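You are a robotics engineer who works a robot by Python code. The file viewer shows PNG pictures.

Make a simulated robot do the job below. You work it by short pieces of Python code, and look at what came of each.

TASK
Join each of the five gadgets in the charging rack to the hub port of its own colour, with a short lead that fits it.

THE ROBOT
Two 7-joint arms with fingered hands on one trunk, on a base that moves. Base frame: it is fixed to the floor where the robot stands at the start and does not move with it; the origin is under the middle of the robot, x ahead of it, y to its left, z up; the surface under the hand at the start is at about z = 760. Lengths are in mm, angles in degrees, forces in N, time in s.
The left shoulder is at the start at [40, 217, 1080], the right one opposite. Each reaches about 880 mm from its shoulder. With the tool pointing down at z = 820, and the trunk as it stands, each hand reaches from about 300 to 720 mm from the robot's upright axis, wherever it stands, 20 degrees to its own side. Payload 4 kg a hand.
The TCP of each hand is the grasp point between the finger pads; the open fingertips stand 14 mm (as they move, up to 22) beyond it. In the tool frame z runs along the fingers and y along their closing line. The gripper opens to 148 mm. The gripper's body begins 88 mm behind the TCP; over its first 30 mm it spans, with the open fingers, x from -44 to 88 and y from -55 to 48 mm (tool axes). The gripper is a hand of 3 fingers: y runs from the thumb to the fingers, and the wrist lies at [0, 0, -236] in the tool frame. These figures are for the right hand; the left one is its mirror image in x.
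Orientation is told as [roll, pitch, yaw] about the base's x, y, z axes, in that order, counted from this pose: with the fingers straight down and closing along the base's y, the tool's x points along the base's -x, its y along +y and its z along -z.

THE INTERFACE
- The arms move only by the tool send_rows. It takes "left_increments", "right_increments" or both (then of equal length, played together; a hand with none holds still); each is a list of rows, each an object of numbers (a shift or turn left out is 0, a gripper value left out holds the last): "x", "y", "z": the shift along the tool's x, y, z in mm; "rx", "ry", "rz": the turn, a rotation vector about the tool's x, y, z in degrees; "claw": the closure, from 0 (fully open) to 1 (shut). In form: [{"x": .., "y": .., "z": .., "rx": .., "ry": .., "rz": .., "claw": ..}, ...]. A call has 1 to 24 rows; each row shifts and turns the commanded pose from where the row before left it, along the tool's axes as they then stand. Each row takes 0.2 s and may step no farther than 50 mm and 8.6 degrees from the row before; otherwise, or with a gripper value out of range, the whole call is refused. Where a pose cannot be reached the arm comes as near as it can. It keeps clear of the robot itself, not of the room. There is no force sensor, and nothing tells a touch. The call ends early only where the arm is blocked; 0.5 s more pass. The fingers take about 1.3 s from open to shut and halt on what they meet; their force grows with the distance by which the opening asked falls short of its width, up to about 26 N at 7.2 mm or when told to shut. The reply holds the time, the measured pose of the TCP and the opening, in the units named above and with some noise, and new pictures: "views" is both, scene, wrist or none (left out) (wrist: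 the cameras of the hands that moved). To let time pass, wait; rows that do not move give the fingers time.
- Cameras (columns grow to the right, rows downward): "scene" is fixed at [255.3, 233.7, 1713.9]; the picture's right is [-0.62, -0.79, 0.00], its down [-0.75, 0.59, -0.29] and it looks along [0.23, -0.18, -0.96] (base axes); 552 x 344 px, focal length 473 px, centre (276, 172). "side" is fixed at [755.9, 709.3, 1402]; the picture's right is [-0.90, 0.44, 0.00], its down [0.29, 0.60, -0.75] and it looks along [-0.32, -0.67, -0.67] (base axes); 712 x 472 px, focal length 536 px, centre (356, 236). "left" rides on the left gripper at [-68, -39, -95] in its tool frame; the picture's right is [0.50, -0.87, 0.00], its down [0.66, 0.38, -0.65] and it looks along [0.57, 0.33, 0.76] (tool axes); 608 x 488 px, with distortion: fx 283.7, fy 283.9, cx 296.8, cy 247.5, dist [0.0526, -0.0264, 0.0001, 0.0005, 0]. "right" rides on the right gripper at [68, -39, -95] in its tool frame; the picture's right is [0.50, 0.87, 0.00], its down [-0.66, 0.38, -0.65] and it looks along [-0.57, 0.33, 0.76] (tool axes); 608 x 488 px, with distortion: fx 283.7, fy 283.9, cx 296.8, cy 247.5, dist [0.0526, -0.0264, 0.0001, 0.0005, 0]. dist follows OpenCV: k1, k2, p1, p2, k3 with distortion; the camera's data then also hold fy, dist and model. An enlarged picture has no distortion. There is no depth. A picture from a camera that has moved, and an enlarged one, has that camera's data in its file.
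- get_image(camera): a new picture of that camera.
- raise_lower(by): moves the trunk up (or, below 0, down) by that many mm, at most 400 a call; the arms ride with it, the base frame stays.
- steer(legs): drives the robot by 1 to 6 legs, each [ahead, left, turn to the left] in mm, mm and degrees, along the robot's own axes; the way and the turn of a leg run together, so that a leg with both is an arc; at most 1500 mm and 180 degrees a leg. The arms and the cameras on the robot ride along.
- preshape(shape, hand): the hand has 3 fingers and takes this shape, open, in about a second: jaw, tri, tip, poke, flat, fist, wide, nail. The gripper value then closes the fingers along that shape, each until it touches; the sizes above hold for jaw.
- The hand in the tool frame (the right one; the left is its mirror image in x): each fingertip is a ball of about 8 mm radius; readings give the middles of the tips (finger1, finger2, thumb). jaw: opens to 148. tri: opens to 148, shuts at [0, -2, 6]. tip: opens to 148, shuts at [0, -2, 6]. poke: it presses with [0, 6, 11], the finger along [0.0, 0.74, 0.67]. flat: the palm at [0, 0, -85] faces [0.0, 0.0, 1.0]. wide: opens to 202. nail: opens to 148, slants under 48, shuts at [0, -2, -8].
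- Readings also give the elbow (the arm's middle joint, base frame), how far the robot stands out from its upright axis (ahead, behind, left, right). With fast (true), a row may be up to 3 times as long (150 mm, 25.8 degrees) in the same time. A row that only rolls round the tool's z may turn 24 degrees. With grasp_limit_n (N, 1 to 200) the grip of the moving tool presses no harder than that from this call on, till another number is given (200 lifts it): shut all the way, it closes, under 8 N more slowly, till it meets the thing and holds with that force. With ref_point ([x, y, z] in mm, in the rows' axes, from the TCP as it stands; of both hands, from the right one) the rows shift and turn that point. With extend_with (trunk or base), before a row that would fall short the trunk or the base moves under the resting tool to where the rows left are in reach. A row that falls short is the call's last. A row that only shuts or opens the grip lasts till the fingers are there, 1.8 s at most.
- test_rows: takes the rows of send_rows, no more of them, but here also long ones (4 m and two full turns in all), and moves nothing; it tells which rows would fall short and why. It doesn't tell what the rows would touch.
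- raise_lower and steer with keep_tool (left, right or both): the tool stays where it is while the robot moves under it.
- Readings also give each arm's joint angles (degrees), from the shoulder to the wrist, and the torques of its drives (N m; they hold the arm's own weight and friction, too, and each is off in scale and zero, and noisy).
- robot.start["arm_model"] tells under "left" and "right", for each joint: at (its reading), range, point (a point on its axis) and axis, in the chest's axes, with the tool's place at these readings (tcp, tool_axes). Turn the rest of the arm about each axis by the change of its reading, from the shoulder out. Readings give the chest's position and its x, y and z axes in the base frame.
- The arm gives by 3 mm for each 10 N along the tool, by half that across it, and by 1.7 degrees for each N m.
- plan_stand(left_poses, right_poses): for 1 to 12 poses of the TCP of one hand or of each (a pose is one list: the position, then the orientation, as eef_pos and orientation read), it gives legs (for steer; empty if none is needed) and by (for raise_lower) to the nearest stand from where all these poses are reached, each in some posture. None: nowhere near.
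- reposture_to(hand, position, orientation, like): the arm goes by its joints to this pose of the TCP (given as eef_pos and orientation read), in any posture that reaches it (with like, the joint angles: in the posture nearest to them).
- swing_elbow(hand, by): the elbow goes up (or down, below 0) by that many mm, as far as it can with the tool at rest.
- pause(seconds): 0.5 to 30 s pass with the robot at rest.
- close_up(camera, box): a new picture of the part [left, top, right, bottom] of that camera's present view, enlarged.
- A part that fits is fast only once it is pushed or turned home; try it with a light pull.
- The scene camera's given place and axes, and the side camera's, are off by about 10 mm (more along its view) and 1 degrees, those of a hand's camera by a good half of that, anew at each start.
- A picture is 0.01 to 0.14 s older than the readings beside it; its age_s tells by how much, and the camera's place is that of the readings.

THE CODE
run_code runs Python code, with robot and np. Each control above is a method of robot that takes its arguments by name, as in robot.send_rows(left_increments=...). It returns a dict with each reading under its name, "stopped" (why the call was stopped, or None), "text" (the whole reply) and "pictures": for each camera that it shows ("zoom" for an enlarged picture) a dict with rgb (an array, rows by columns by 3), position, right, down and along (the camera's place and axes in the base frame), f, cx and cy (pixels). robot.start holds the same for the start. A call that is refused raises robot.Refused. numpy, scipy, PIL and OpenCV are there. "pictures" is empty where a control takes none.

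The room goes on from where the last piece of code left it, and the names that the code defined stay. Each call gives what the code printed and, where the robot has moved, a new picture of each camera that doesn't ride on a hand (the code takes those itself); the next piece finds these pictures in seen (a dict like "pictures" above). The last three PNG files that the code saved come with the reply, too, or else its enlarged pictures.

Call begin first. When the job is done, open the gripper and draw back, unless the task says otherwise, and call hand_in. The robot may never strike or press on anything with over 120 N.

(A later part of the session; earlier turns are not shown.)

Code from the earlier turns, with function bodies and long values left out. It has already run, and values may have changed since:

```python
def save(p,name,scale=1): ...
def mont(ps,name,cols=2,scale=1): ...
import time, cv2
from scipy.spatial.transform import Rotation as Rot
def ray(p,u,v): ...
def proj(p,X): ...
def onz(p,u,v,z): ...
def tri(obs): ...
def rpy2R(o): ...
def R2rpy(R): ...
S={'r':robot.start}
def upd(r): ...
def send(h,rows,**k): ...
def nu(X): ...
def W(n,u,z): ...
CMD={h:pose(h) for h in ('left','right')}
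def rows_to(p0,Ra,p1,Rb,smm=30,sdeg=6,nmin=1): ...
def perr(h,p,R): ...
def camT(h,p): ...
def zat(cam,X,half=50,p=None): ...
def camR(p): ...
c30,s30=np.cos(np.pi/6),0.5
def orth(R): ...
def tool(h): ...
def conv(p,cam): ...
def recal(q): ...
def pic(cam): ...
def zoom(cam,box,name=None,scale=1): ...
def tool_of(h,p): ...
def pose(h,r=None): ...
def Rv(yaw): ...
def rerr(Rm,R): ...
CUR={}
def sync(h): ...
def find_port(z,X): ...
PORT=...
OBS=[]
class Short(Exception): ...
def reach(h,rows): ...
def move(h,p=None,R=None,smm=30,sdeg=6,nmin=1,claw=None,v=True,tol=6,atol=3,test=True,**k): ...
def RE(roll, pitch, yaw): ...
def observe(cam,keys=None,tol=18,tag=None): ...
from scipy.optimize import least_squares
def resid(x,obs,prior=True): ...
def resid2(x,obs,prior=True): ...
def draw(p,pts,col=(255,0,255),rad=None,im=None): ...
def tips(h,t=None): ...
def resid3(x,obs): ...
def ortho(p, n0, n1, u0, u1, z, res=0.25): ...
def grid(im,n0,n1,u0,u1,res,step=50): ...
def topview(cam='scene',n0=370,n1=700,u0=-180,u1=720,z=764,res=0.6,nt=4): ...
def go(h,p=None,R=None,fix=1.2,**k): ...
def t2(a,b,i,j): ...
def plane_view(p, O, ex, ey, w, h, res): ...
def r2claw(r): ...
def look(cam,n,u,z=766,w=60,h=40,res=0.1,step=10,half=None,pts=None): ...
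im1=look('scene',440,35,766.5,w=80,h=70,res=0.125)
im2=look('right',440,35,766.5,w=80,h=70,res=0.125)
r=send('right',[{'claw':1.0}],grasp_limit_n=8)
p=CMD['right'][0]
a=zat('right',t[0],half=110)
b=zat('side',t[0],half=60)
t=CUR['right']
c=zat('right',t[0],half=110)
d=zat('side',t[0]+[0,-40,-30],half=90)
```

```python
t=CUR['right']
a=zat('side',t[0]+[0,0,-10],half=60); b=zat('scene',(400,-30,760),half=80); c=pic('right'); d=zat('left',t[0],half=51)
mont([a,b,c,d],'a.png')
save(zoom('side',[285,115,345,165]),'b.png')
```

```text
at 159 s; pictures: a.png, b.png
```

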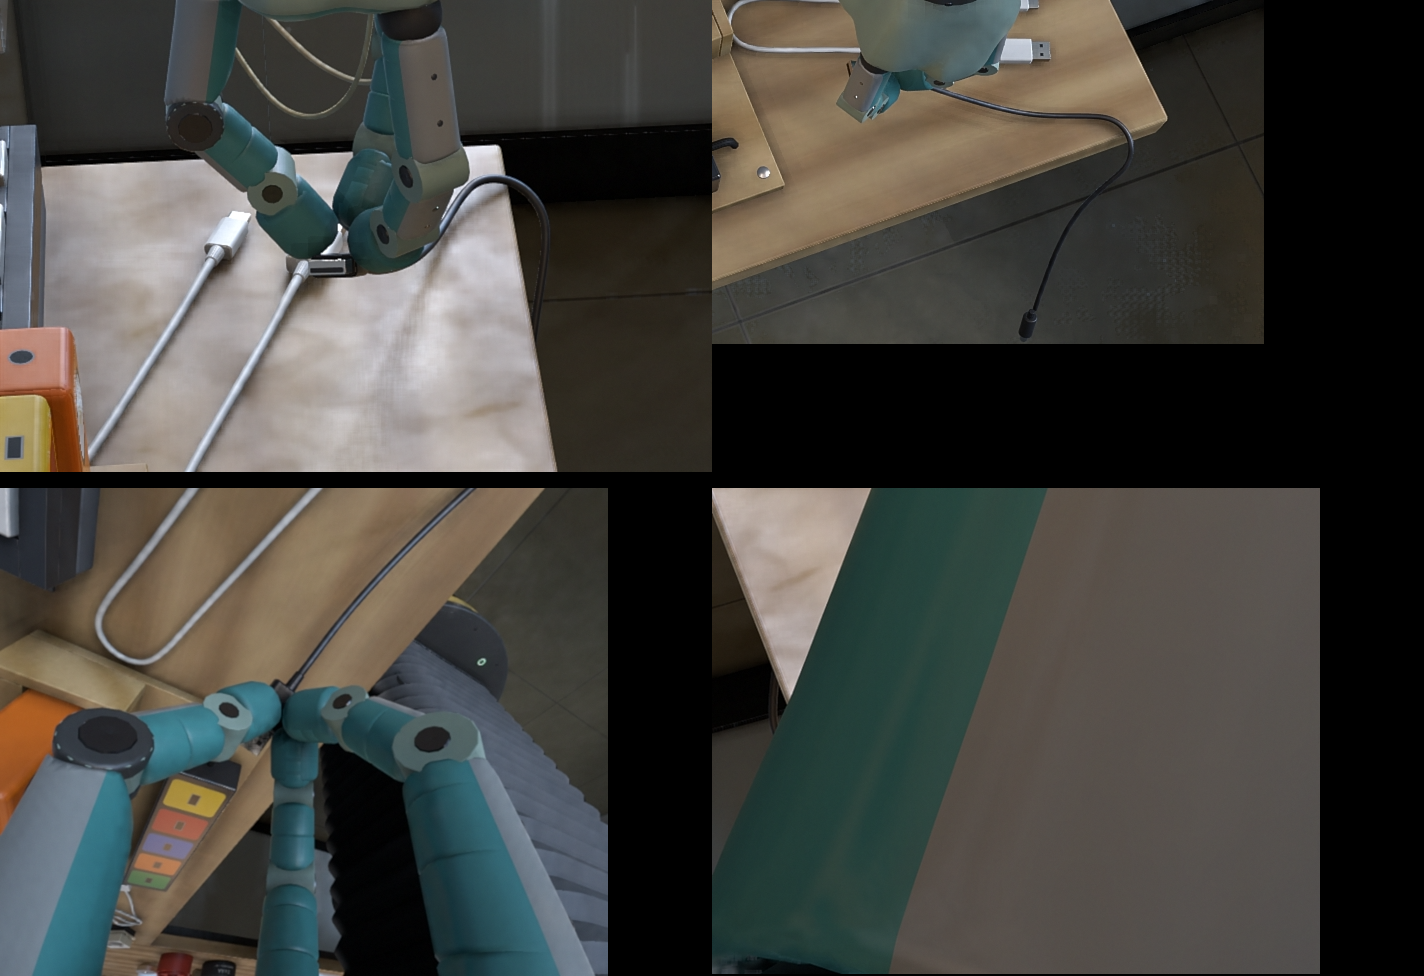

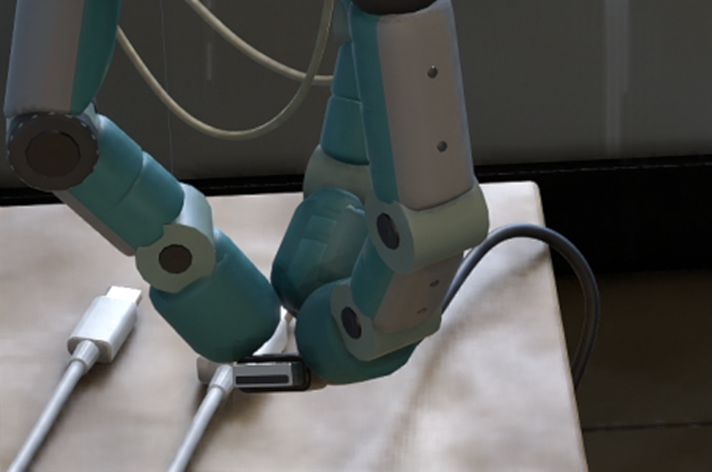

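```python
move('right',(500,10,1000),smm=14,tol=10); print(S['r']['right_gripper_width'],S['r']['right_fingertips'])
a=pic('side')
move('right',(505,10,1170),smm=14,tol=10); print(S['r']['right_gripper_width'],S['r']['right_fingertips'])
b=zoom('side',[150,0,450,220]); c=zat('right',CUR['right'][0],half=110); d=zoom('scene',[290,0,552,180])
mont([a,b,c,d],'a.png')
```

```text
right at [500.09   7.63 999.99] err [ 0.09 -2.37 -0.01] [ 0.34 -0.03  0.05] j [110.4, 40.4, -92.4, 95.4, -115.7, 122.5, 13.6]
16.3 [[6.1, 2.6, 1.0], [-8.0, 7.0, 2.9], [0.2, -12.5, 4.6]]
right at [ 504.81    8.3  1170.69] err [-0.19 -1.7   0.69] [ 0.39 -0.11  0.02] j [132.3, 29.5, -104.3, 69.8, -111.9, 140.2, -13.0]
16.3 [[6.1, 2.6, 1.0], [-8.0, 7.0, 2.9], [0.2, -12.5, 4.6]]
at 170 s; pictures: scene, side, a.png
```

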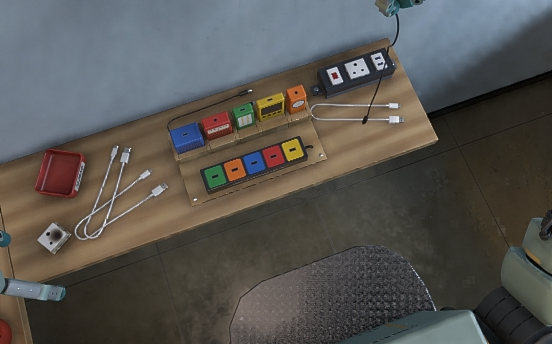

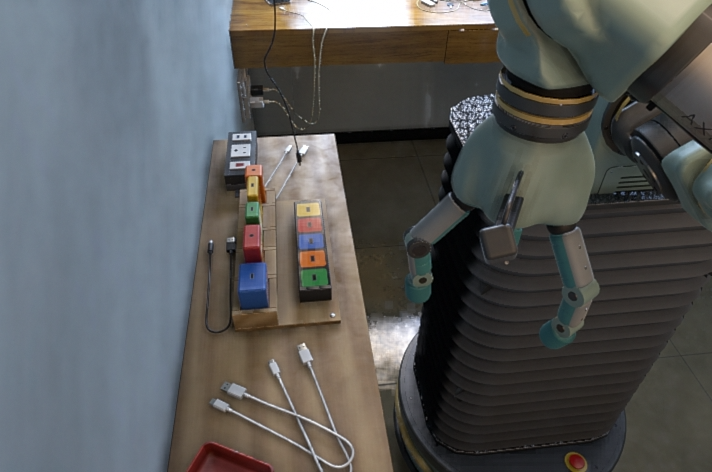

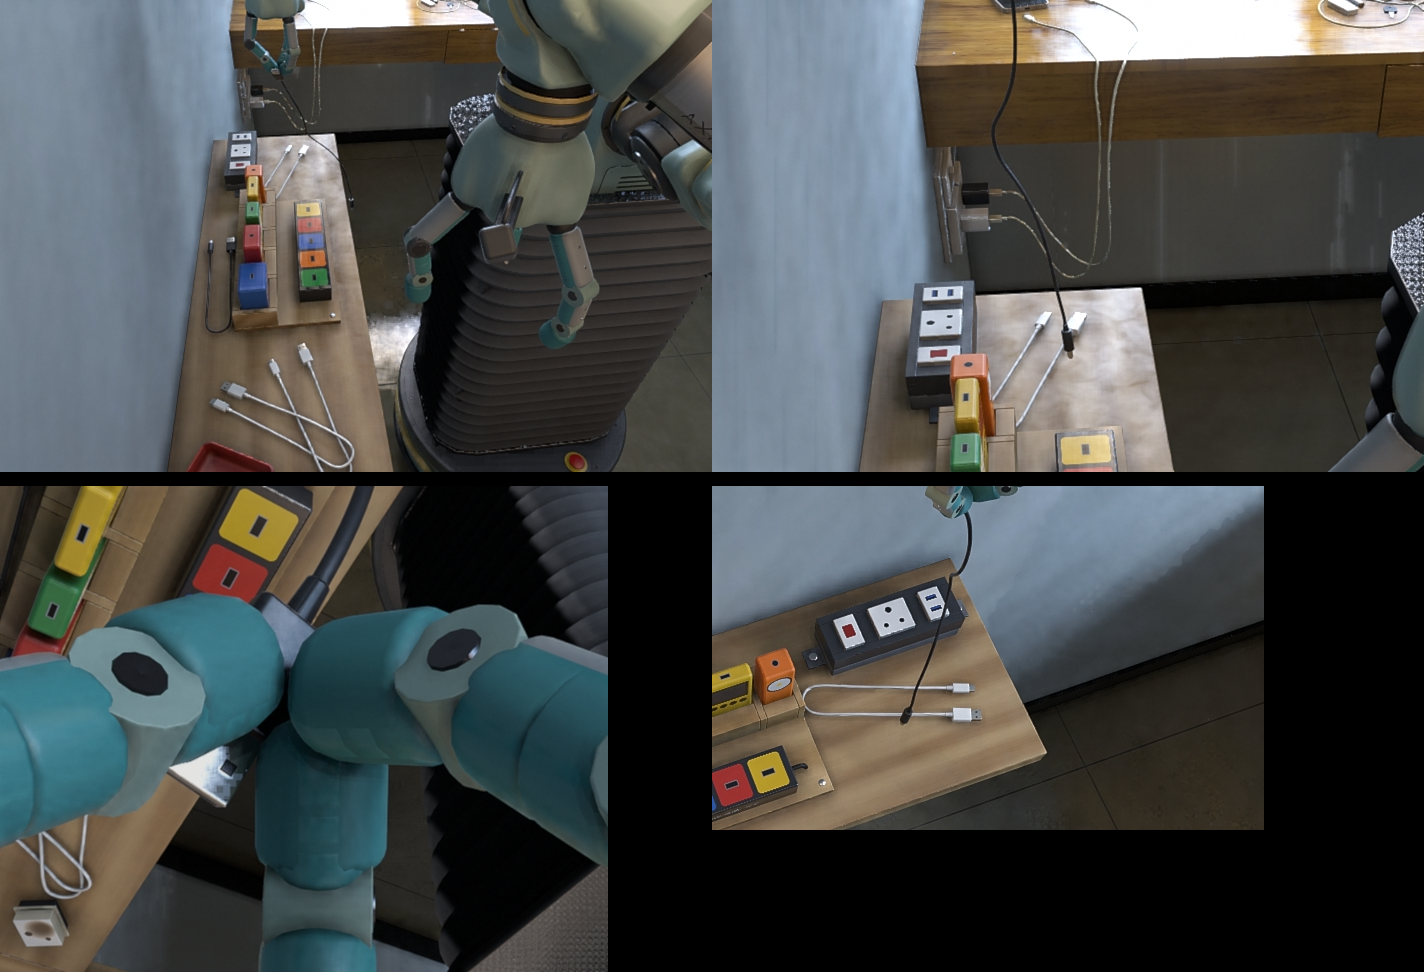

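```python
move('right',(495,60,1280),RE(40,0,90),smm=12,sdeg=4,tol=10); print(S['r']['right_gripper_width'],S['r']['right_fingertips'])
move('right',(490,200,1290),RE(50,0,90),smm=12,sdeg=4,tol=10); print(S['r']['right_gripper_width'],S['r']['right_fingertips'])
upd(robot.pause(seconds=4))
a=zat('side',(490,180,930),half=80); b=zat('scene',(490,180,930),half=60)
mont([a,b],'a.png')
```

```text
right at [ 495.42   57.18 1282.89] err [ 0.42 -2.82  2.89] [ 0.36 -0.11  0.01] j [126.7, 33.5, -81.3, 54.5, -91.9, 133.8, -3.9]
16.3 [[6.1, 2.6, 1.0], [-8.0, 7.0, 2.9], [0.2, -12.5, 4.6]]
right at [ 491.71  197.32 1293.88] err [ 1.71 -2.68  3.88] [0.22 0.08 0.17] j [117.1, 24.9, -63.3, 65.1, -85.9, 110.6, 26.7]
16.3 [[6.1, 2.6, 1.0], [-8.0, 7.0, 2.9], [0.2, -12.5, 4.6]]
at 181 s; pictures: scene, side, a.png
```

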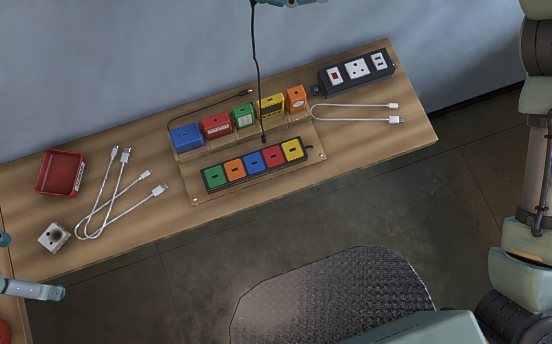

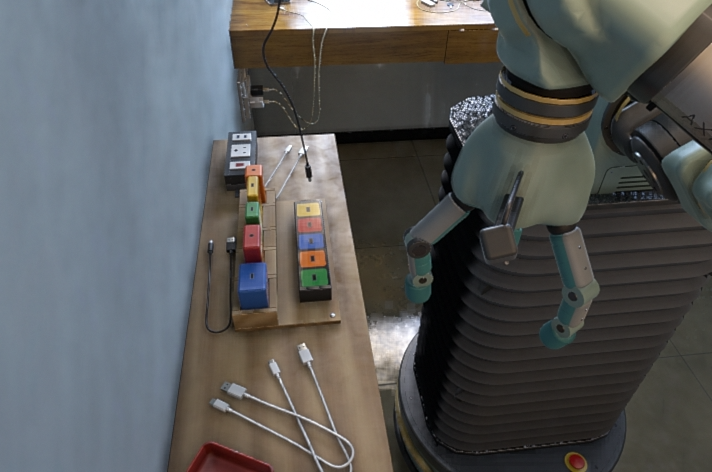

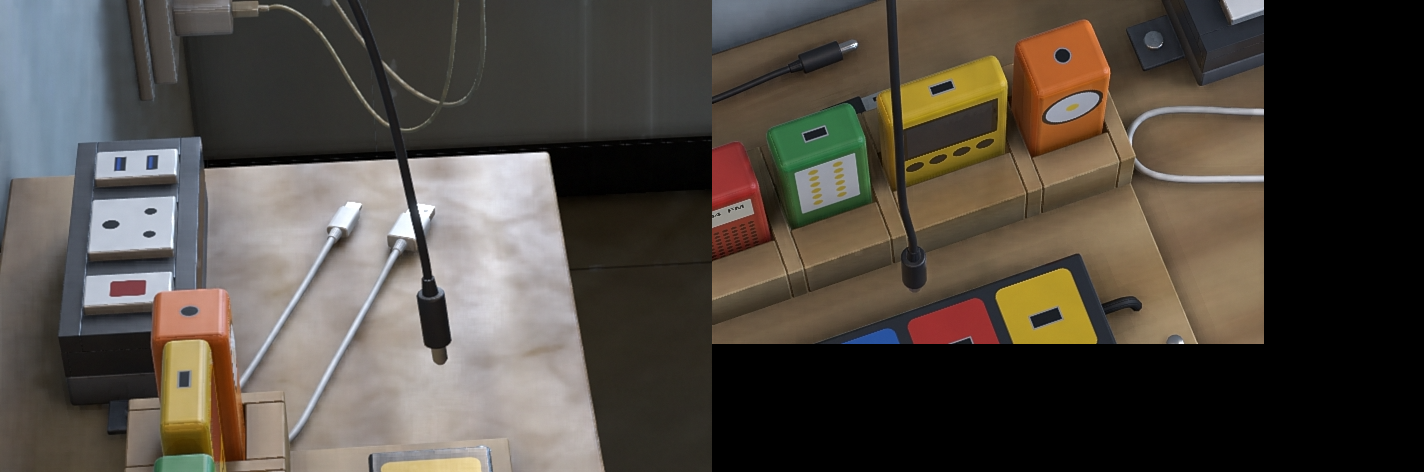

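```python
from scipy.spatial import ConvexHull
from scipy import ndimage as ndi
def rrect(w,t,r,z,n=5):
    pts=[]
    for sx,sy,a0 in ((1,1,0),(-1,1,90),(-1,-1,180),(1,-1,270)):
        for a in np.radians(a0+np.linspace(0,90,n)): pts.append([sx*(w/2-r)+r*np.cos(a),sy*(t/2-r)+r*np.sin(a),z])
    return pts
def circ(r,z,n=24): return [[r*np.cos(a),r*np.sin(a),z] for a in np.linspace(0,2*np.pi,n,endpoint=False)]
DIM={'A':dict(mw=12,mt=4.5,ml=12,bw=15,bt=7.5,bl=20,br=1.6),'C':dict(mw=8.3,mt=2.5,ml=7,bw=11,bt=6,bl=18,br=1.8),'B':dict(mw=5.5,mt=5.5,ml=10,bw=10,bt=10,bl=20,br=5)}
def model(k,D=None):
    D=D or DIM[k]; c=0.6; bl=D['bl']
    if k=='B':
        r=D['mw']/2; metal=circ(r,0)+sum([circ(r*np.cos(a),D['ml']-r+r*np.sin(a)) for a in np.radians([0,20,40,60,80])],[])
        R_=D['bw']/2; body=circ(R_-c,0)+circ(R_,-c)+circ(R_,-bl+c)+circ(R_-c,-bl)
    else:
        metal=rrect(D['mw'],D['mt'],0.15,0,2)+rrect(D['mw'],D['mt'],0.15,D['ml'],2)
        body=rrect(D['bw']-2*c,D['bt']-2*c,D['br']-c,0)+rrect(D['bw'],D['bt'],D['br'],-c)+rrect(D['bw'],D['bt'],D['br'],-bl+c)+rrect(D['bw']-2*c,D['bt']-2*c,D['br']-c,-bl)
    relief=circ(2.7,-bl)+circ(2.2,-bl-7.5)
    return [np.array(metal),np.array(body),np.array(relief)]
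def projN(p,X):
    c=(X-p['position'])@camR(p); return np.stack([p['cx']+p['f']*c[:,0]/c[:,2],p['cy']+p['f']*c[:,1]/c[:,2]],1)
def samples(p,k,o,R,step=0.7,parts=(0,1),D=None):
    """model points (plug frame) on visible outlines, with picture normals"""
    M=model(k,D); D=D or DIM[k]; cam=R.T@(p['position']-o); out=[]
    eqs=[ConvexHull(m).equations for m in M]
    def hidden(X,skip):
        ts=np.linspace(0.25,30,60); d=(cam-X)/np.linalg.norm(cam-X); Q=X+ts[:,None]*d
        return any(((Q@e[:,:3].T+e[:,3]).max(1)<-0.02).any() for j,e in enumerate(eqs) if j!=skip)
    def seg(a,b,i):
        L=np.linalg.norm(a-b); ua,ub=projN(p,np.array([a,b])@R.T+o); t=ub-ua
        if np.linalg.norm(t)<1e-6: return
        nrm=np.array([t[1],-t[0]])/np.linalg.norm(t); n=max(1,int(round(L/step)))
        if L<step*0.4 and np.random.rand()>L/step*1.5: return
        for s in (np.arange(n)+0.5)/n:
            X=a+(b-a)*s
            if i==0 and X[2]<0.3: continue
            if not hidden(X,i): out.append((X,nrm,i))
    for i in parts:
        m=M[i]; uv=projN(p,m@R.T+o); hv=ConvexHull(uv).vertices
        for a,b in zip(hv,np.roll(hv,-1)): seg(m[a],m[b],i)
    if k=='A' and 0 in parts:
        s=np.sign(cam[1])
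        if abs(cam[1])/np.linalg.norm(cam)>0.3 and s>0:
            for cx in (-3,3):
                q=[np.array([cx+dx,s*D['mt']/2,D.get('hz',6.6)+dz]) for dx,dz in ((-1,-1),(1,-1),(1,1),(-1,1))]
                for j in range(4): seg(q[j],q[(j+1)%4],3)
    return out
def teal(rgb):
    f=rgb.astype(float); return (f[...,1]>f[...,0]*1.25+4)&(f[...,2]>f[...,0]*1.15+2)&(f[...,1]>f[...,2]*0.72)&(f[...,2]>f[...,1]*0.72)
def fit(views,k,o,R,rng=(2.0,1.2,0.7,0.4,0.3),parts=(0,1),prior=(3,8),free=None,verbose=True,zmin=-99):
    np.random.seed(0); o0,Rp=o.copy(),R.copy()
    pre=[]
    for p in views:
        s=p['f']/np.linalg.norm(o-p['position']); g=cv2.GaussianBlur(np.sqrt(p['rgb'].astype('float32')+8)*16,(0,0),max(0.8,0.07*s))
        tm=ndi.binary_opening(teal(cv2.GaussianBlur(np.ascontiguousarray(p['rgb']),(0,0),1.5)),iterations=2)
        pre.append((s,g,tm))
    for rr in rng:
        meas=[]
        for p,(s,g,tm) in zip(views,pre):
            sm=[q for q in samples(p,k,o,R,parts=parts) if q[0][2]>zmin]
            if not sm: continue
            X=np.array([q[0] for q in sm]); N=np.array([q[1] for q in sm]); uv=projN(p,X@R.T+o)
            cen=projN(p,np.array([[0,0,np.clip(x[2],-15,4)] for x in X])@R.T+o)
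            ts=np.arange(-int(rr*s+2),int(rr*s+2)+1,1.0); Q=uv[:,None]+ts[None,:,None]*N[:,None]
            prof=cv2.remap(g,Q[...,0].astype('float32'),Q[...,1].astype('float32'),cv2.INTER_LINEAR,borderMode=cv2.BORDER_REPLICATE)
            gr=np.linalg.norm(np.gradient(prof,axis=1),axis=2); sc=gr*np.exp(-0.5*(ts/(rr*s*0.9+1))**2); j=sc[:,1:-1].argmax(1)+1
            ii=np.arange(len(j)); a,b,c=gr[ii,j-1],gr[ii,j],gr[ii,j+1]; dj=np.clip(0.5*(a-c)/np.minimum(a-2*b+c,-1e-6),-.5,.5)
            sg=np.sign(((cen-uv)*N).sum(1)); ins=uv+N*sg[:,None]*0.5*s
            H,Wd=tm.shape; ok=(uv[:,0]>3)&(uv[:,0]<Wd-4)&(uv[:,1]>3)&(uv[:,1]<H-4)
            ok&=~tm[np.clip(ins[:,1].astype(int),0,H-1),np.clip(ins[:,0].astype(int),0,Wd-1)]
            ok&=(b*max(1,0.07*s)>2.0)&(b>=a)&(b>=c)
            w=np.clip(b*max(1,0.07*s)/8,0,1)*np.array([1.0 if q[2]!=1 else 0.7 for q in sm])*min(1,(s/8)**0.5)
            meas.append((p,s,X[ok],N[ok],(uv+N*(ts[j]+dj)[:,None])[ok],w[ok]))
        def res(x):
            R2=Rot.from_rotvec(np.radians(x[3:6])).as_matrix()@R; o2=o+x[:3]
            out=[w*((projN(p,X@R2.T+o2)-Y)*N).sum(1)/s/0.1 for p,s,X,N,Y,w in meas]
            return np.concatenate(out+[(o2-o0)/prior[0],rerr(R2,Rp)/prior[1]])
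        so=least_squares(res,np.zeros(6),loss='cauchy',f_scale=max(1.0,rr*2.5)); x=so.x
        o=o+x[:3]; R=Rot.from_rotvec(np.radians(x[3:6])).as_matrix()@R
    if verbose:
        r=res(x)[:-6]; J=so.jac; sd=np.sqrt(np.diag(np.linalg.inv(J.T@J+1e-9*np.eye(6))))
        print('fit n',[len(m[2]) for m in meas],'inl %.2f'%np.mean(abs(r)<1.2),'sd',sd,'moved',o-o0,rerr(R,Rp))
    return o,R
def overlay(p,k,o,R,parts=(0,1,2),im=None,col=(255,0,255)):
    im=np.ascontiguousarray(p['rgb']).copy() if im is None else im
    sm=samples(p,k,o,R,step=0.8,parts=parts)
    for c in projN(p,np.array([q[0] for q in sm])@R.T+o): cv2.circle(im,(int(round(c[0]*8)),int(round(c[1]*8))),7,col,-1,cv2.LINE_AA,3)
    return im
def crop(im,p,X,mm=28,size=400):
    c=proj(p,X); s=p['f']/np.linalg.norm(np.array(X)-p['position']); k=size/(2*mm*s)
    return cv2.warpAffine(im,np.array([[k,0,size/2-k*c[0]],[0,k,size/2-k*c[1]]]),(size,size),flags=cv2.INTER_CUBIC)
def show(views,k,o,R,name='a.png',mm=28,size=400,extra=[]):
    X=o-R[:,2]*6; mont([crop(overlay(p,k,o,R),p,X,mm,size) for p in views]+extra,name,cols=min(3,len(views)+len(extra)))
def frame(d,m):
    d=np.array(d,float); d/=np.linalg.norm(d); m=np.array(m,float); m=m-d*(m@d); m/=np.linalg.norm(m); return np.array([np.cross(m,d),m,d]).T
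X1,e1=tri([(a,430,288),(b,912-712,249)]); X2,e2=tri([(a,441,362),(b,913-712,291)]); print(X1,e1,X2,e2)
d=(X2-X1)/np.linalg.norm(X2-X1); o=X1+d*20; R=frame(d,[0,1,0])
vs=[zat('side',o,half=60),zat('scene',o,half=46)]
o,R=fit(vs,'B',o,R,rng=(3,2,1,.6,.4),parts=(0,1,2)); print(o,R[:,2])
upd(robot.pause(seconds=0.7))
vs2=[zat('side',o,half=60),zat('scene',o,half=46)]
o2,R2=fit(vs2,'B',o,R,rng=(3,2,1,.6,.4),parts=(0,1,2)); print(o2,R2[:,2])
show(vs2,'B',o2,R2)
```

```text
[467.38 219.55 933.66] [1.05, 1.05] [463.52 221.41 902.67] [0.49, 0.49]
fit n [132, 120] inl 0.16 sd [0.03 0.05 0.06 0.22 0.12 0.93] moved [-0.02 -0.48 -2.92] [ -5.47   0.05 -44.07]
[464.89 220.26 910.93] [-0.08  0.04 -1.  ]
fit n [134, 117] inl 0.17 sd [0.04 0.05 0.05 0.21 0.13 1.  ] moved [0.   0.41 0.07] [ 6.18 -3.28 74.  ]
[464.89 220.67 911.  ] [-0.08  0.04 -1.  ]
at 182 s; pictures: scene, side, a.png
```

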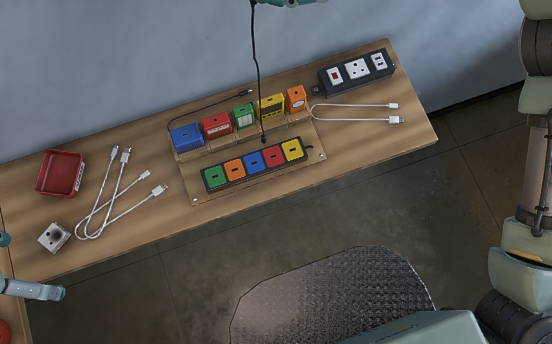

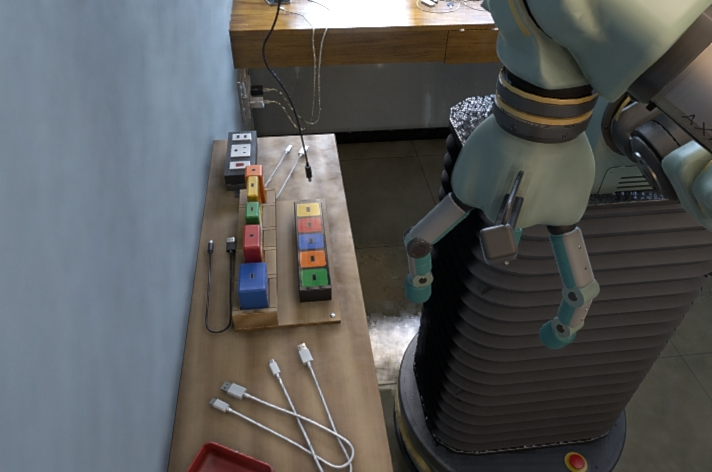

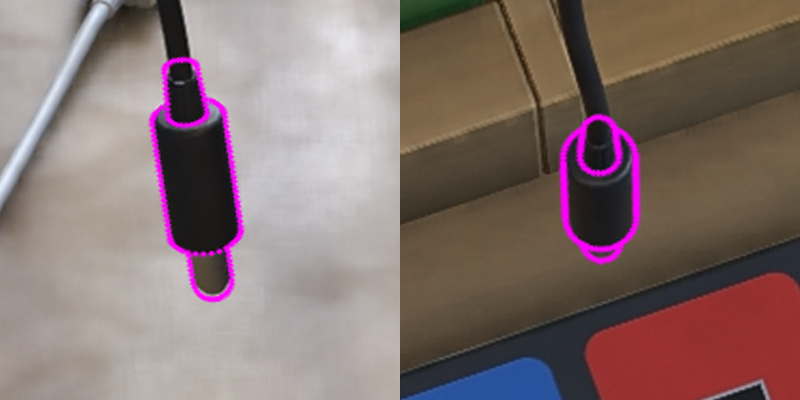

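```python
E1={'left':np.array([-c30,0.5,0]),'right':np.array([c30,0.5,0])}
def Gm(h,a):
    a=np.radians(a); z=np.array([0,0,1.]); return frame(np.cos(a)*z+np.sin(a)*E1[h],np.cos(a)*E1[h]-np.sin(a)*z)
def azv(a): return np.array([np.cos(np.radians(a)),np.sin(np.radians(a)),0])
def grip_pose(h,o,Rp,a,hc,dm=0):
    Rt=Rp@Gm(h,a).T; c=o-Rp[:,2]*hc+Rp[:,1]*dm
    return c-Rt[:,2]*6,Rt
def cropcam(p,X,mm=28,size=400):
    c=proj(p,X); s=p['f']/((np.array(X)-p['position'])@p['along']); k=size/(2*mm*s); q=dict(p)
    q['rgb']=cv2.warpAffine(np.ascontiguousarray(p['rgb']),np.array([[k,0,size/2-k*c[0]],[0,k,size/2-k*c[1]]]),(size,size),flags=cv2.INTER_CUBIC)
    q['f']=p['f']*k; q['cx']=k*p['cx']+size/2-k*c[0]; q['cy']=k*p['cy']+size/2-k*c[1]; return q
def show(views,k,o,R,name='a.png',mm=26,size=450,extra=[],zc=-5):
    global SV
    X=o+R[:,2]*zc; SV=[cropcam(p,X,mm,size) for p in views]
    mont([overlay(q,k,o,R) for q in SV]+extra,name,cols=min(3,len(views)+len(extra)))
PO,PR=o2,frame(R2[:,2],azv(155))
send('left',[{'claw':r2claw(38)}])
pg,Rg=grip_pose('left',PO,PR,17,13.7); print(pg,R2rpy(Rg))
go('left',(420,420,1000),Rv(120),sdeg=8,v=False)
go('left',pg+azv(155)*60,Rg)
vs=[zat('left',PO,half=60),zat('side',PO,half=60),zat('scene',PO,half=46)]
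show(vs,'B',PO,PR)
```

```text
[464.91 220.55 930.52] [ -6.16   9.92 124.43]
left at [410.4  246.86 930.34] err [-0.13  0.96 -0.18] [-0.22 -0.1   0.07] j [95.5, 20.2, -79.8, 121.3, -130.2, 116.7, 96.9]
at 191 s; pictures: scene, side, a.png
```

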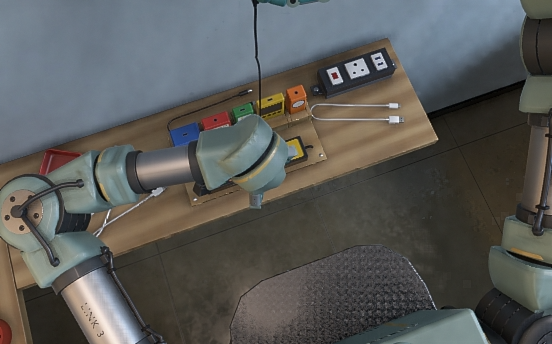

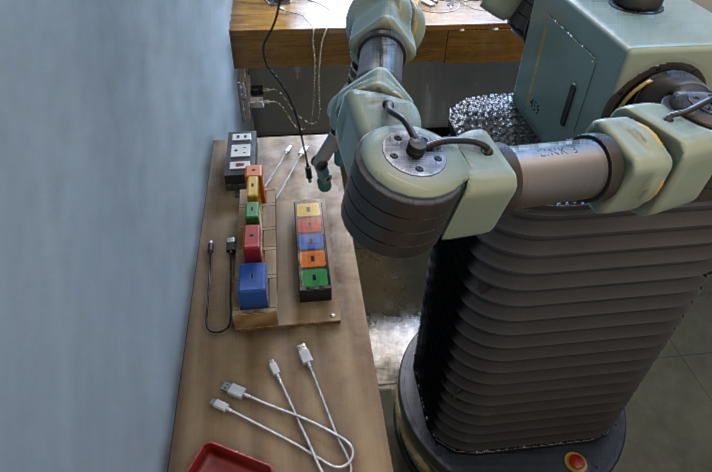

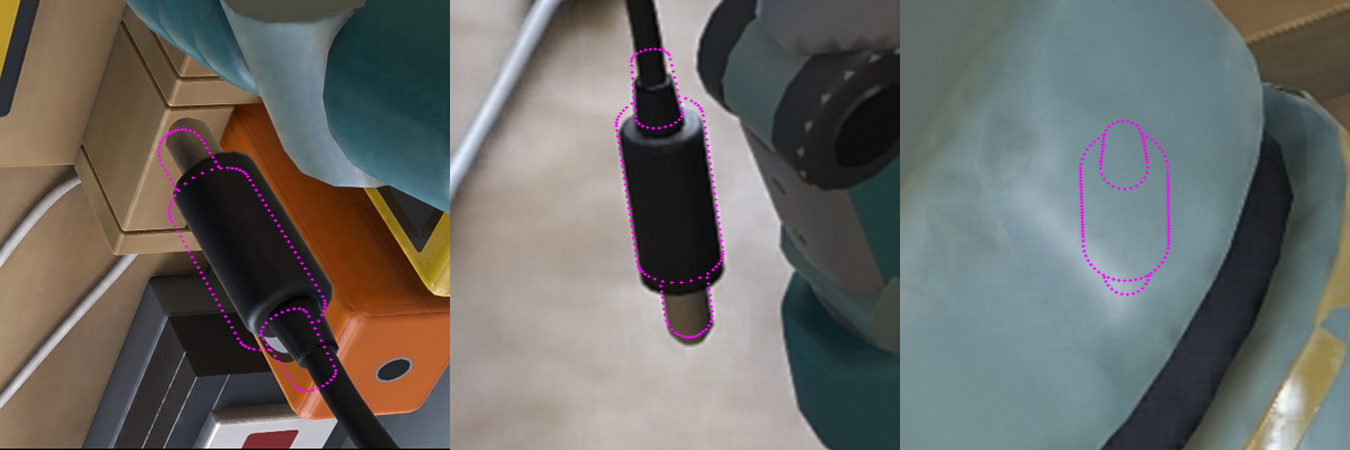

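```python
def model(k,D=None):
    D=D or DIM[k]; c=0.6; bl=D['bl']
    if k=='B':
        r=D['mw']/2; metal=circ(r,0)+sum([circ(r*np.cos(a),D['ml']-r+r*np.sin(a)) for a in np.radians([0,20,40,60,80])],[])
        R_=D['bw']/2; body=circ(R_-0.3,0)+circ(R_,-0.3)+circ(R_,-bl+1.2)+circ(R_-1.2,-bl)
        relief=circ(2.9,-bl)+circ(2.1,-bl-5.5)
    else:
        metal=rrect(D['mw'],D['mt'],0.15,0,2)+rrect(D['mw'],D['mt'],0.15,D['ml'],2)
        body=rrect(D['bw']-2*c,D['bt']-2*c,D['br']-c,0)+rrect(D['bw'],D['bt'],D['br'],-c)+rrect(D['bw'],D['bt'],D['br'],-bl+c)+rrect(D['bw']-2*c,D['bt']-2*c,D['br']-c,-bl)
        relief=circ(2.7,-bl)+circ(2.2,-bl-7.5)
    return [np.array(metal),np.array(body),np.array(relief)]
vs=[zat('left',PO,half=60),zat('side',PO,half=60)]
o,R=fit(vs,'B',PO,PR,rng=(3,2.5,2,1,.6,.4),parts=(0,1)); print(o,R[:,2])
show(vs,'B',o,R)
PO,PR=o,frame(R[:,2],azv(155))
pg,Rg=grip_pose('left',PO,PR,17,13.7)
go('left',pg+azv(155)*15,Rg,smm=10)
upd(robot.pause(seconds=1))
vs=[zat('left',PO,half=90),zat('side',PO,half=60)]
show(vs,'B',o,R,name='b.png',mm=35)
```

```text
fit n [104, 113] inl 0.70 sd [0.04 0.06 0.07 0.26 0.22 1.77] moved [0.03 2.19 0.32] [ 0.31 -0.58  3.49]
[464.93 222.86 911.32] [-0.07  0.04 -1.  ]
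left at [450.4  231.24 931.59] err [-0.8   2.17  0.75] [ 0.15 -0.25  0.06] j [96.5, 17.5, -81.7, 111.7, -130.4, 114.6, 91.2]
at 194 s; pictures: scene, side, a.png, b.png
```

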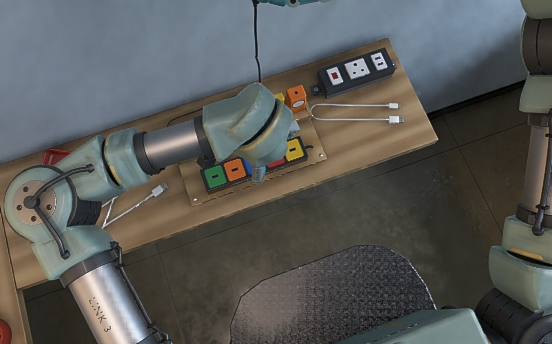

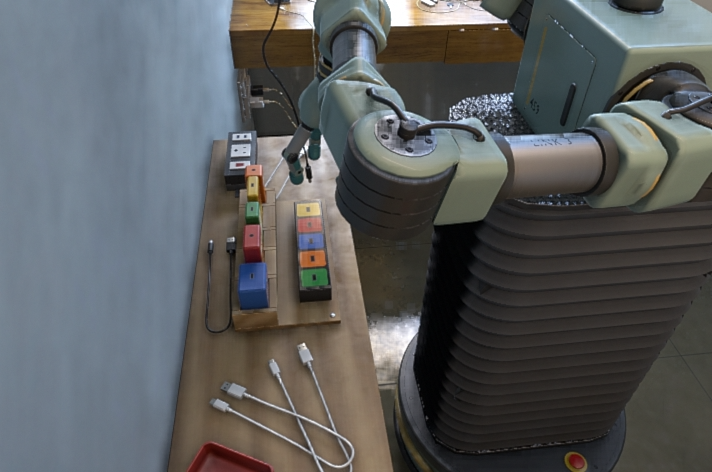

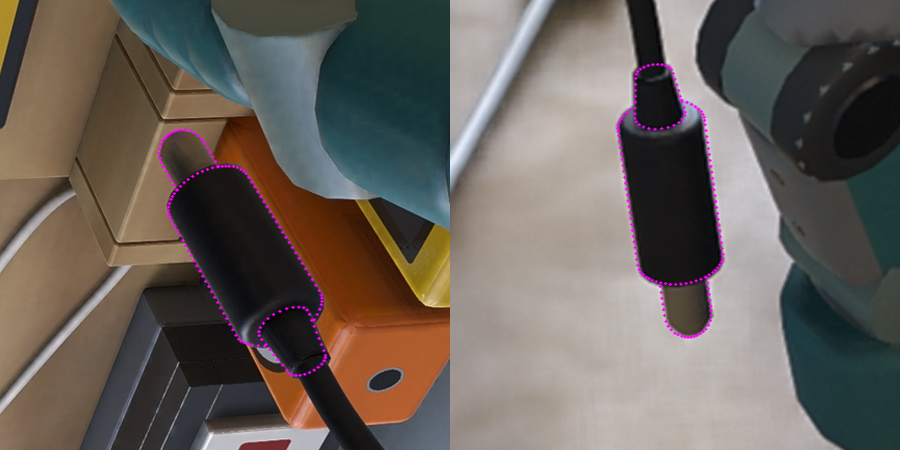

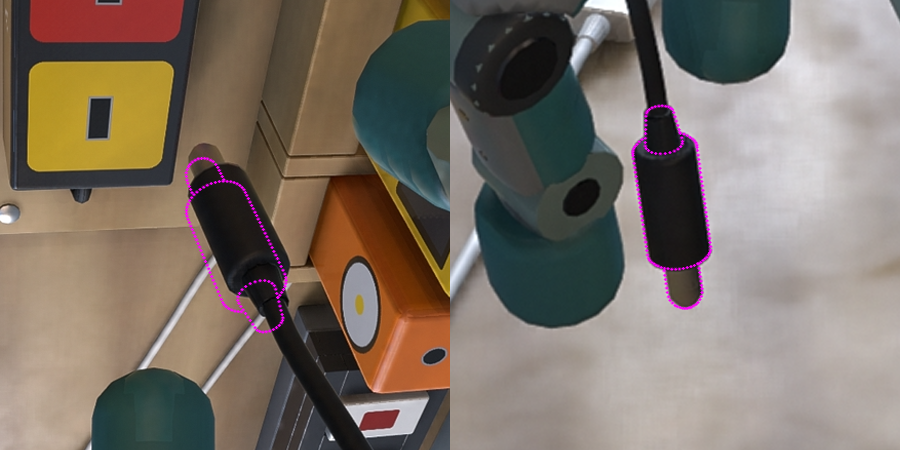

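```python
def intool(h,p,o,R):
    tp,tR=tool_of(h,p); return tR.T@(o-tp),tR.T@R
def gripinfo(h,ot,Rt):
    # fingertip middles in the plug frame
    return np.array([Rt.T@(np.array(f)-ot) for f in S['r'][h+'_fingertips']])
o,R=fit(vs,'B',PO,PR,rng=(4,3,2,1,.6,.4),parts=(0,1)); print(o,R[:,2])
PO,PR=o,frame(R[:,2],azv(155))
pg,Rg=grip_pose('left',PO,PR,17,13.7)
tp,tR=tool_of('left',vs[0]); CMD['left']=(tp,tR)
move('left',pg,Rg,smm=5,claw=r2claw(21))
upd(robot.pause(seconds=1))
vs=[zat('left',PO,half=90),zat('side',PO,half=60)]
o,R=fit(vs,'B',PO,PR,rng=(3,2,1,.6,.4),parts=(0,1)); R=frame(R[:,2],azv(155)); print(o,R[:,2])
ot,Rt=intool('left',vs[0],o,R); print(ot,Rt[:,2]); print(gripinfo('left',ot,Rt))
show(vs,'B',o,R,name='b.png',mm=35)
```

```text
fit n [104, 66] inl 0.04 sd [0.03 0.07 0.11 0.27 0.19 0.74] moved [-0.11  3.26  0.22] [ 1.53 -0.6  24.08]
[464.82 226.12 911.54] [-0.08  0.04 -1.  ]
left at [465.78 222.23 932.74] err [ 0.95 -3.88  1.68] [-0.36  0.24 -0.13] j [96.1, 16.7, -81.6, 107.6, -129.6, 113.4, 88.6]
fit n [22, 25] inl 0.74 sd [0.12 0.27 0.35 1.28 1.46 6.76] moved [ 1.99 -8.97 -6.72] [ 9.75 -7.94 -4.24]
[466.81 217.15 904.82] [ 0.06  0.21 -0.98]
[-0.12  4.85 27.9 ] [-0.31 -0.08  0.95]
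[[ -7.24  23.38 -16.15]
 [  8.62  -6.44 -27.4 ]
 [-27.62  -7.97 -19.01]]
at 197 s; pictures: scene, side, b.png
```

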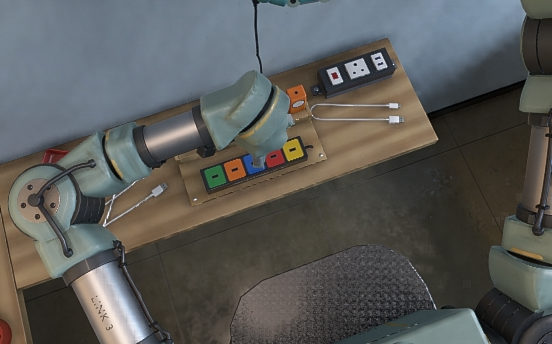

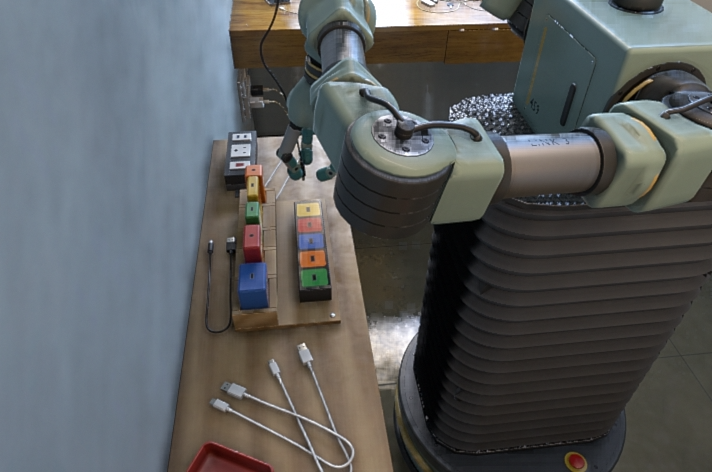

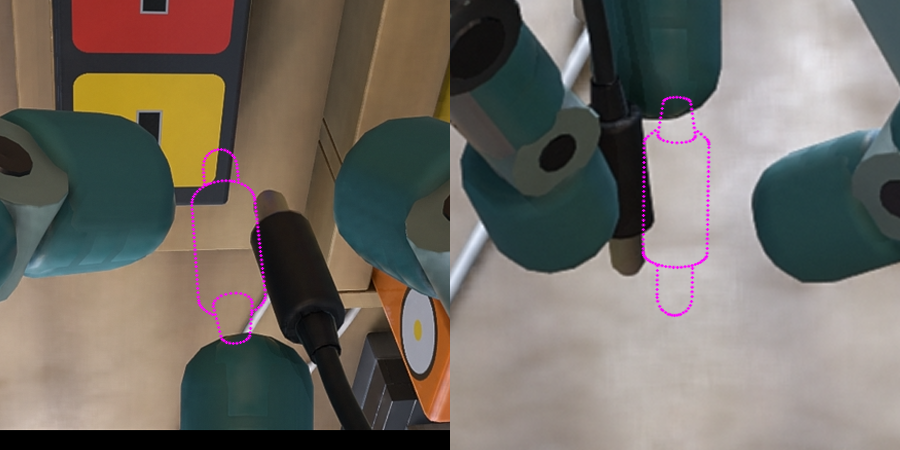

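```python
def coarse(views,k,o,R,rad=12,step=1.0,parts=(0,1)):
    g1=np.arange(-rad,rad+.01,step); Gd=np.stack(np.meshgrid(g1,g1,g1,indexing='ij'),-1).reshape(-1,3); tot=np.zeros(len(Gd))
    for p in views:
        s=p['f']/np.linalg.norm(o-p['position']); g=cv2.GaussianBlur(np.sqrt(p['rgb'].astype('float32')+8)*16,(0,0),max(1,0.35*s*step))
        gx=cv2.Sobel(g,cv2.CV_32F,1,0)/8*max(1,0.35*s*step); gy=cv2.Sobel(g,cv2.CV_32F,0,1)/8*max(1,0.35*s*step)
        sm=samples(p,k,o,R,step=1.5,parts=parts); H,Wd=g.shape[:2]; sc=np.zeros(len(Gd))
        for X,N,i in sm:
            E=np.minimum(np.linalg.norm(gx*N[0]+gy*N[1],axis=2),14)-0.7*np.minimum(np.linalg.norm(gx*N[1]-gy*N[0],axis=2),14)
            uv=np.round(projN(p,R@X+o+Gd)).astype(int); ok=(uv[:,0]>=0)&(uv[:,0]<Wd)&(uv[:,1]>=0)&(uv[:,1]<H)
            sc+=ok*E[np.clip(uv[:,1],0,H-1),np.clip(uv[:,0],0,Wd-1)]
        tot+=sc/len(sm)
    tot-=0.002*(Gd**2).sum(1)
    j=tot.argmax(); print('coarse',Gd[j],'%.1f'%(tot[j]/len(views))); return o+Gd[j]
def locate(views,k,o,R,rad=12,**kw):
    o=coarse(views,k,o,R,rad); return fit(views,k,o,R,rng=(1.5,1.2,.8,.5,.4),**kw)
def portfix(cam,keys=None,maxn=6):
    """true camera place minus told one, from the known ports"""
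    p=pic(cam); H,Wd=p['rgb'].shape[:2]; A=np.eye(3)/1.0**2; b=np.zeros(3); used=[]
    for k in sorted(keys or PORT,key=lambda k:np.linalg.norm(PORT[k]-p['position'])):
        X=PORT[k]
        if k in TAKEN or (X-p['position'])@p['along']<40: continue
        c=proj(p,X)
        if not(15<c[0]<Wd-15 and 15<c[1]<H-15): continue
        z=zat(cam,X,half=Wd/12,p=p); f=find_port(z,X)
        if not f or f[0]>4: continue
        o,d=ray(z,f[1],f[2]); area=AREA[k]*abs(d[2])/(d@z['along'])
        if abs(f[3]/area-1)>0.17: continue
        M=np.eye(3)-np.outer(d,d); A+=M/0.06**2; b+=M@(X-o)/0.06**2; used.append(k)
        if len(used)>=maxn: break
    return np.linalg.solve(A,b),used,np.sqrt(np.diag(np.linalg.inv(A)))
TAKEN=set()
ar={}
for k,q,u,v,tag in OBS: pass
AREA={k:(14.4*6.9 if k[0]=='h' else 49 if k in('gr','go') else 56) for k in PORT}
vs=[zat('left',PO,half=90),zat('side',PO,half=60)]
o,R=locate(vs,'B',PO,PR,rad=14); R=frame(R[:,2],azv(155)); print(o,R[:,2])
ot,Rt=intool('left',vs[0],o,R); print(ot,Rt[:,2]); print(gripinfo('left',ot,Rt))
print(portfix('left'))
show(vs,'B',o,R,name='b.png',mm=35,extra=[cv2.resize(zat('side',PO+[0,0,110],half=110)['rgb'][:,120:592],(450,450))])
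```

```text
coarse [ 10. -11.  -1.] 8.1
fit n [96, 57] inl 0.13 sd [0.04 0.12 0.12 0.38 0.27 0.94] moved [-0.09  1.19  1.39] [  1.59   0.55 -11.9 ]
[474.73 216.31 911.93] [-0.08  0.08 -0.99]
[ 6.25 -1.77 22.45] [-0.29  0.11  0.95]
[[ -1.31  31.42  -7.53]
 [ 16.11   2.24 -18.14]
 [-21.04   0.76 -16.3 ]]
(array([-0.63,  0.52, -0.22]), ['gr', 'gg', 'hb', 'hr', 'go'], array([0.04, 0.04, 0.08]))
at 197 s; pictures: b.png
```

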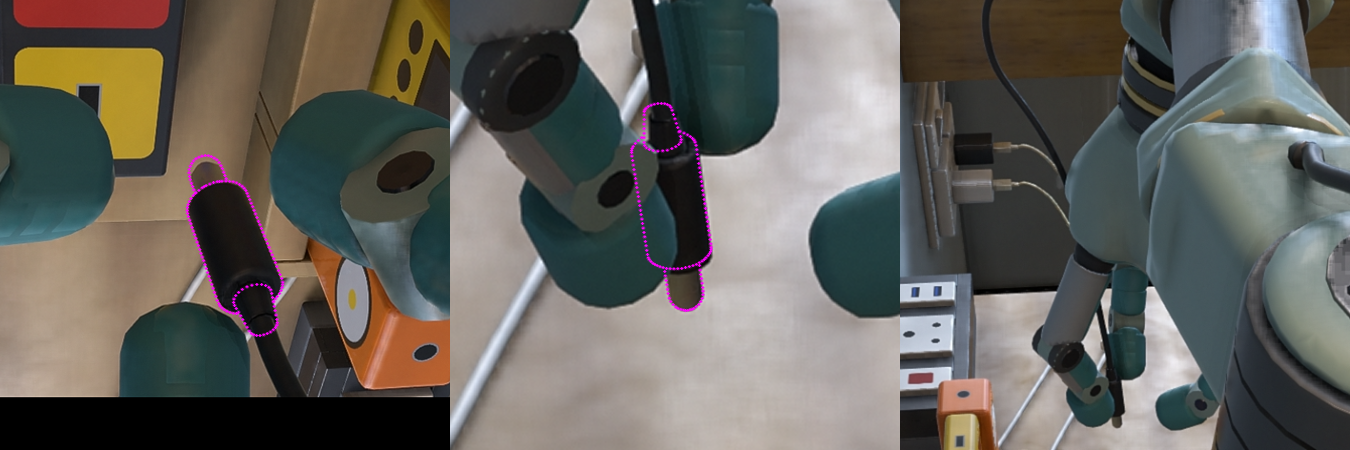

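```python
PO,PR=o,R
pg,Rg=grip_pose('left',PO,PR,24,13.7)
CMD['left']=tool_of('left',vs[0])
move('left',pg,Rg,smm=3,sdeg=2)
upd(robot.pause(seconds=1.5))
vs=[zat('left',PO,half=90),zat('side',PO,half=60)]
o,R=locate(vs,'B',PO,PR,rad=8); R=frame(R[:,2],azv(155)); print(o,R[:,2])
ot,Rt=intool('left',vs[0],o,R); print(ot,Rt[:,2]); print(gripinfo('left',ot,Rt))
show(vs,'B',o,R,name='b.png',mm=35,extra=[cv2.resize(zat('side',PO+[0,0,110],half=110)['rgb'][:,120:592],(450,450))])
```

```text
left at [472.59 217.02 930.9 ] err [-1.45  1.28 -0.35] [0.21 0.36 0.18] j [96.5, 16.2, -83.3, 111.1, -135.3, 112.1, 92.7]
coarse [-6.  4.  1.] 7.4
fit n [46, 104] inl 0.11 sd [0.03 0.14 0.14 0.58 0.17 0.89] moved [0.24 0.14 0.21] [ 3.2  -4.46 75.04]
[468.97 220.45 913.14] [-0.07  0.03 -1.  ]
[-10.3    4.64  15.26] [-0.3   0.23  0.93]
[[  2.35  12.93  -5.07]
 [ 20.42 -15.71 -16.07]
 [-16.75 -16.66 -17.97]]
at 199 s; pictures: scene, side, b.png
```

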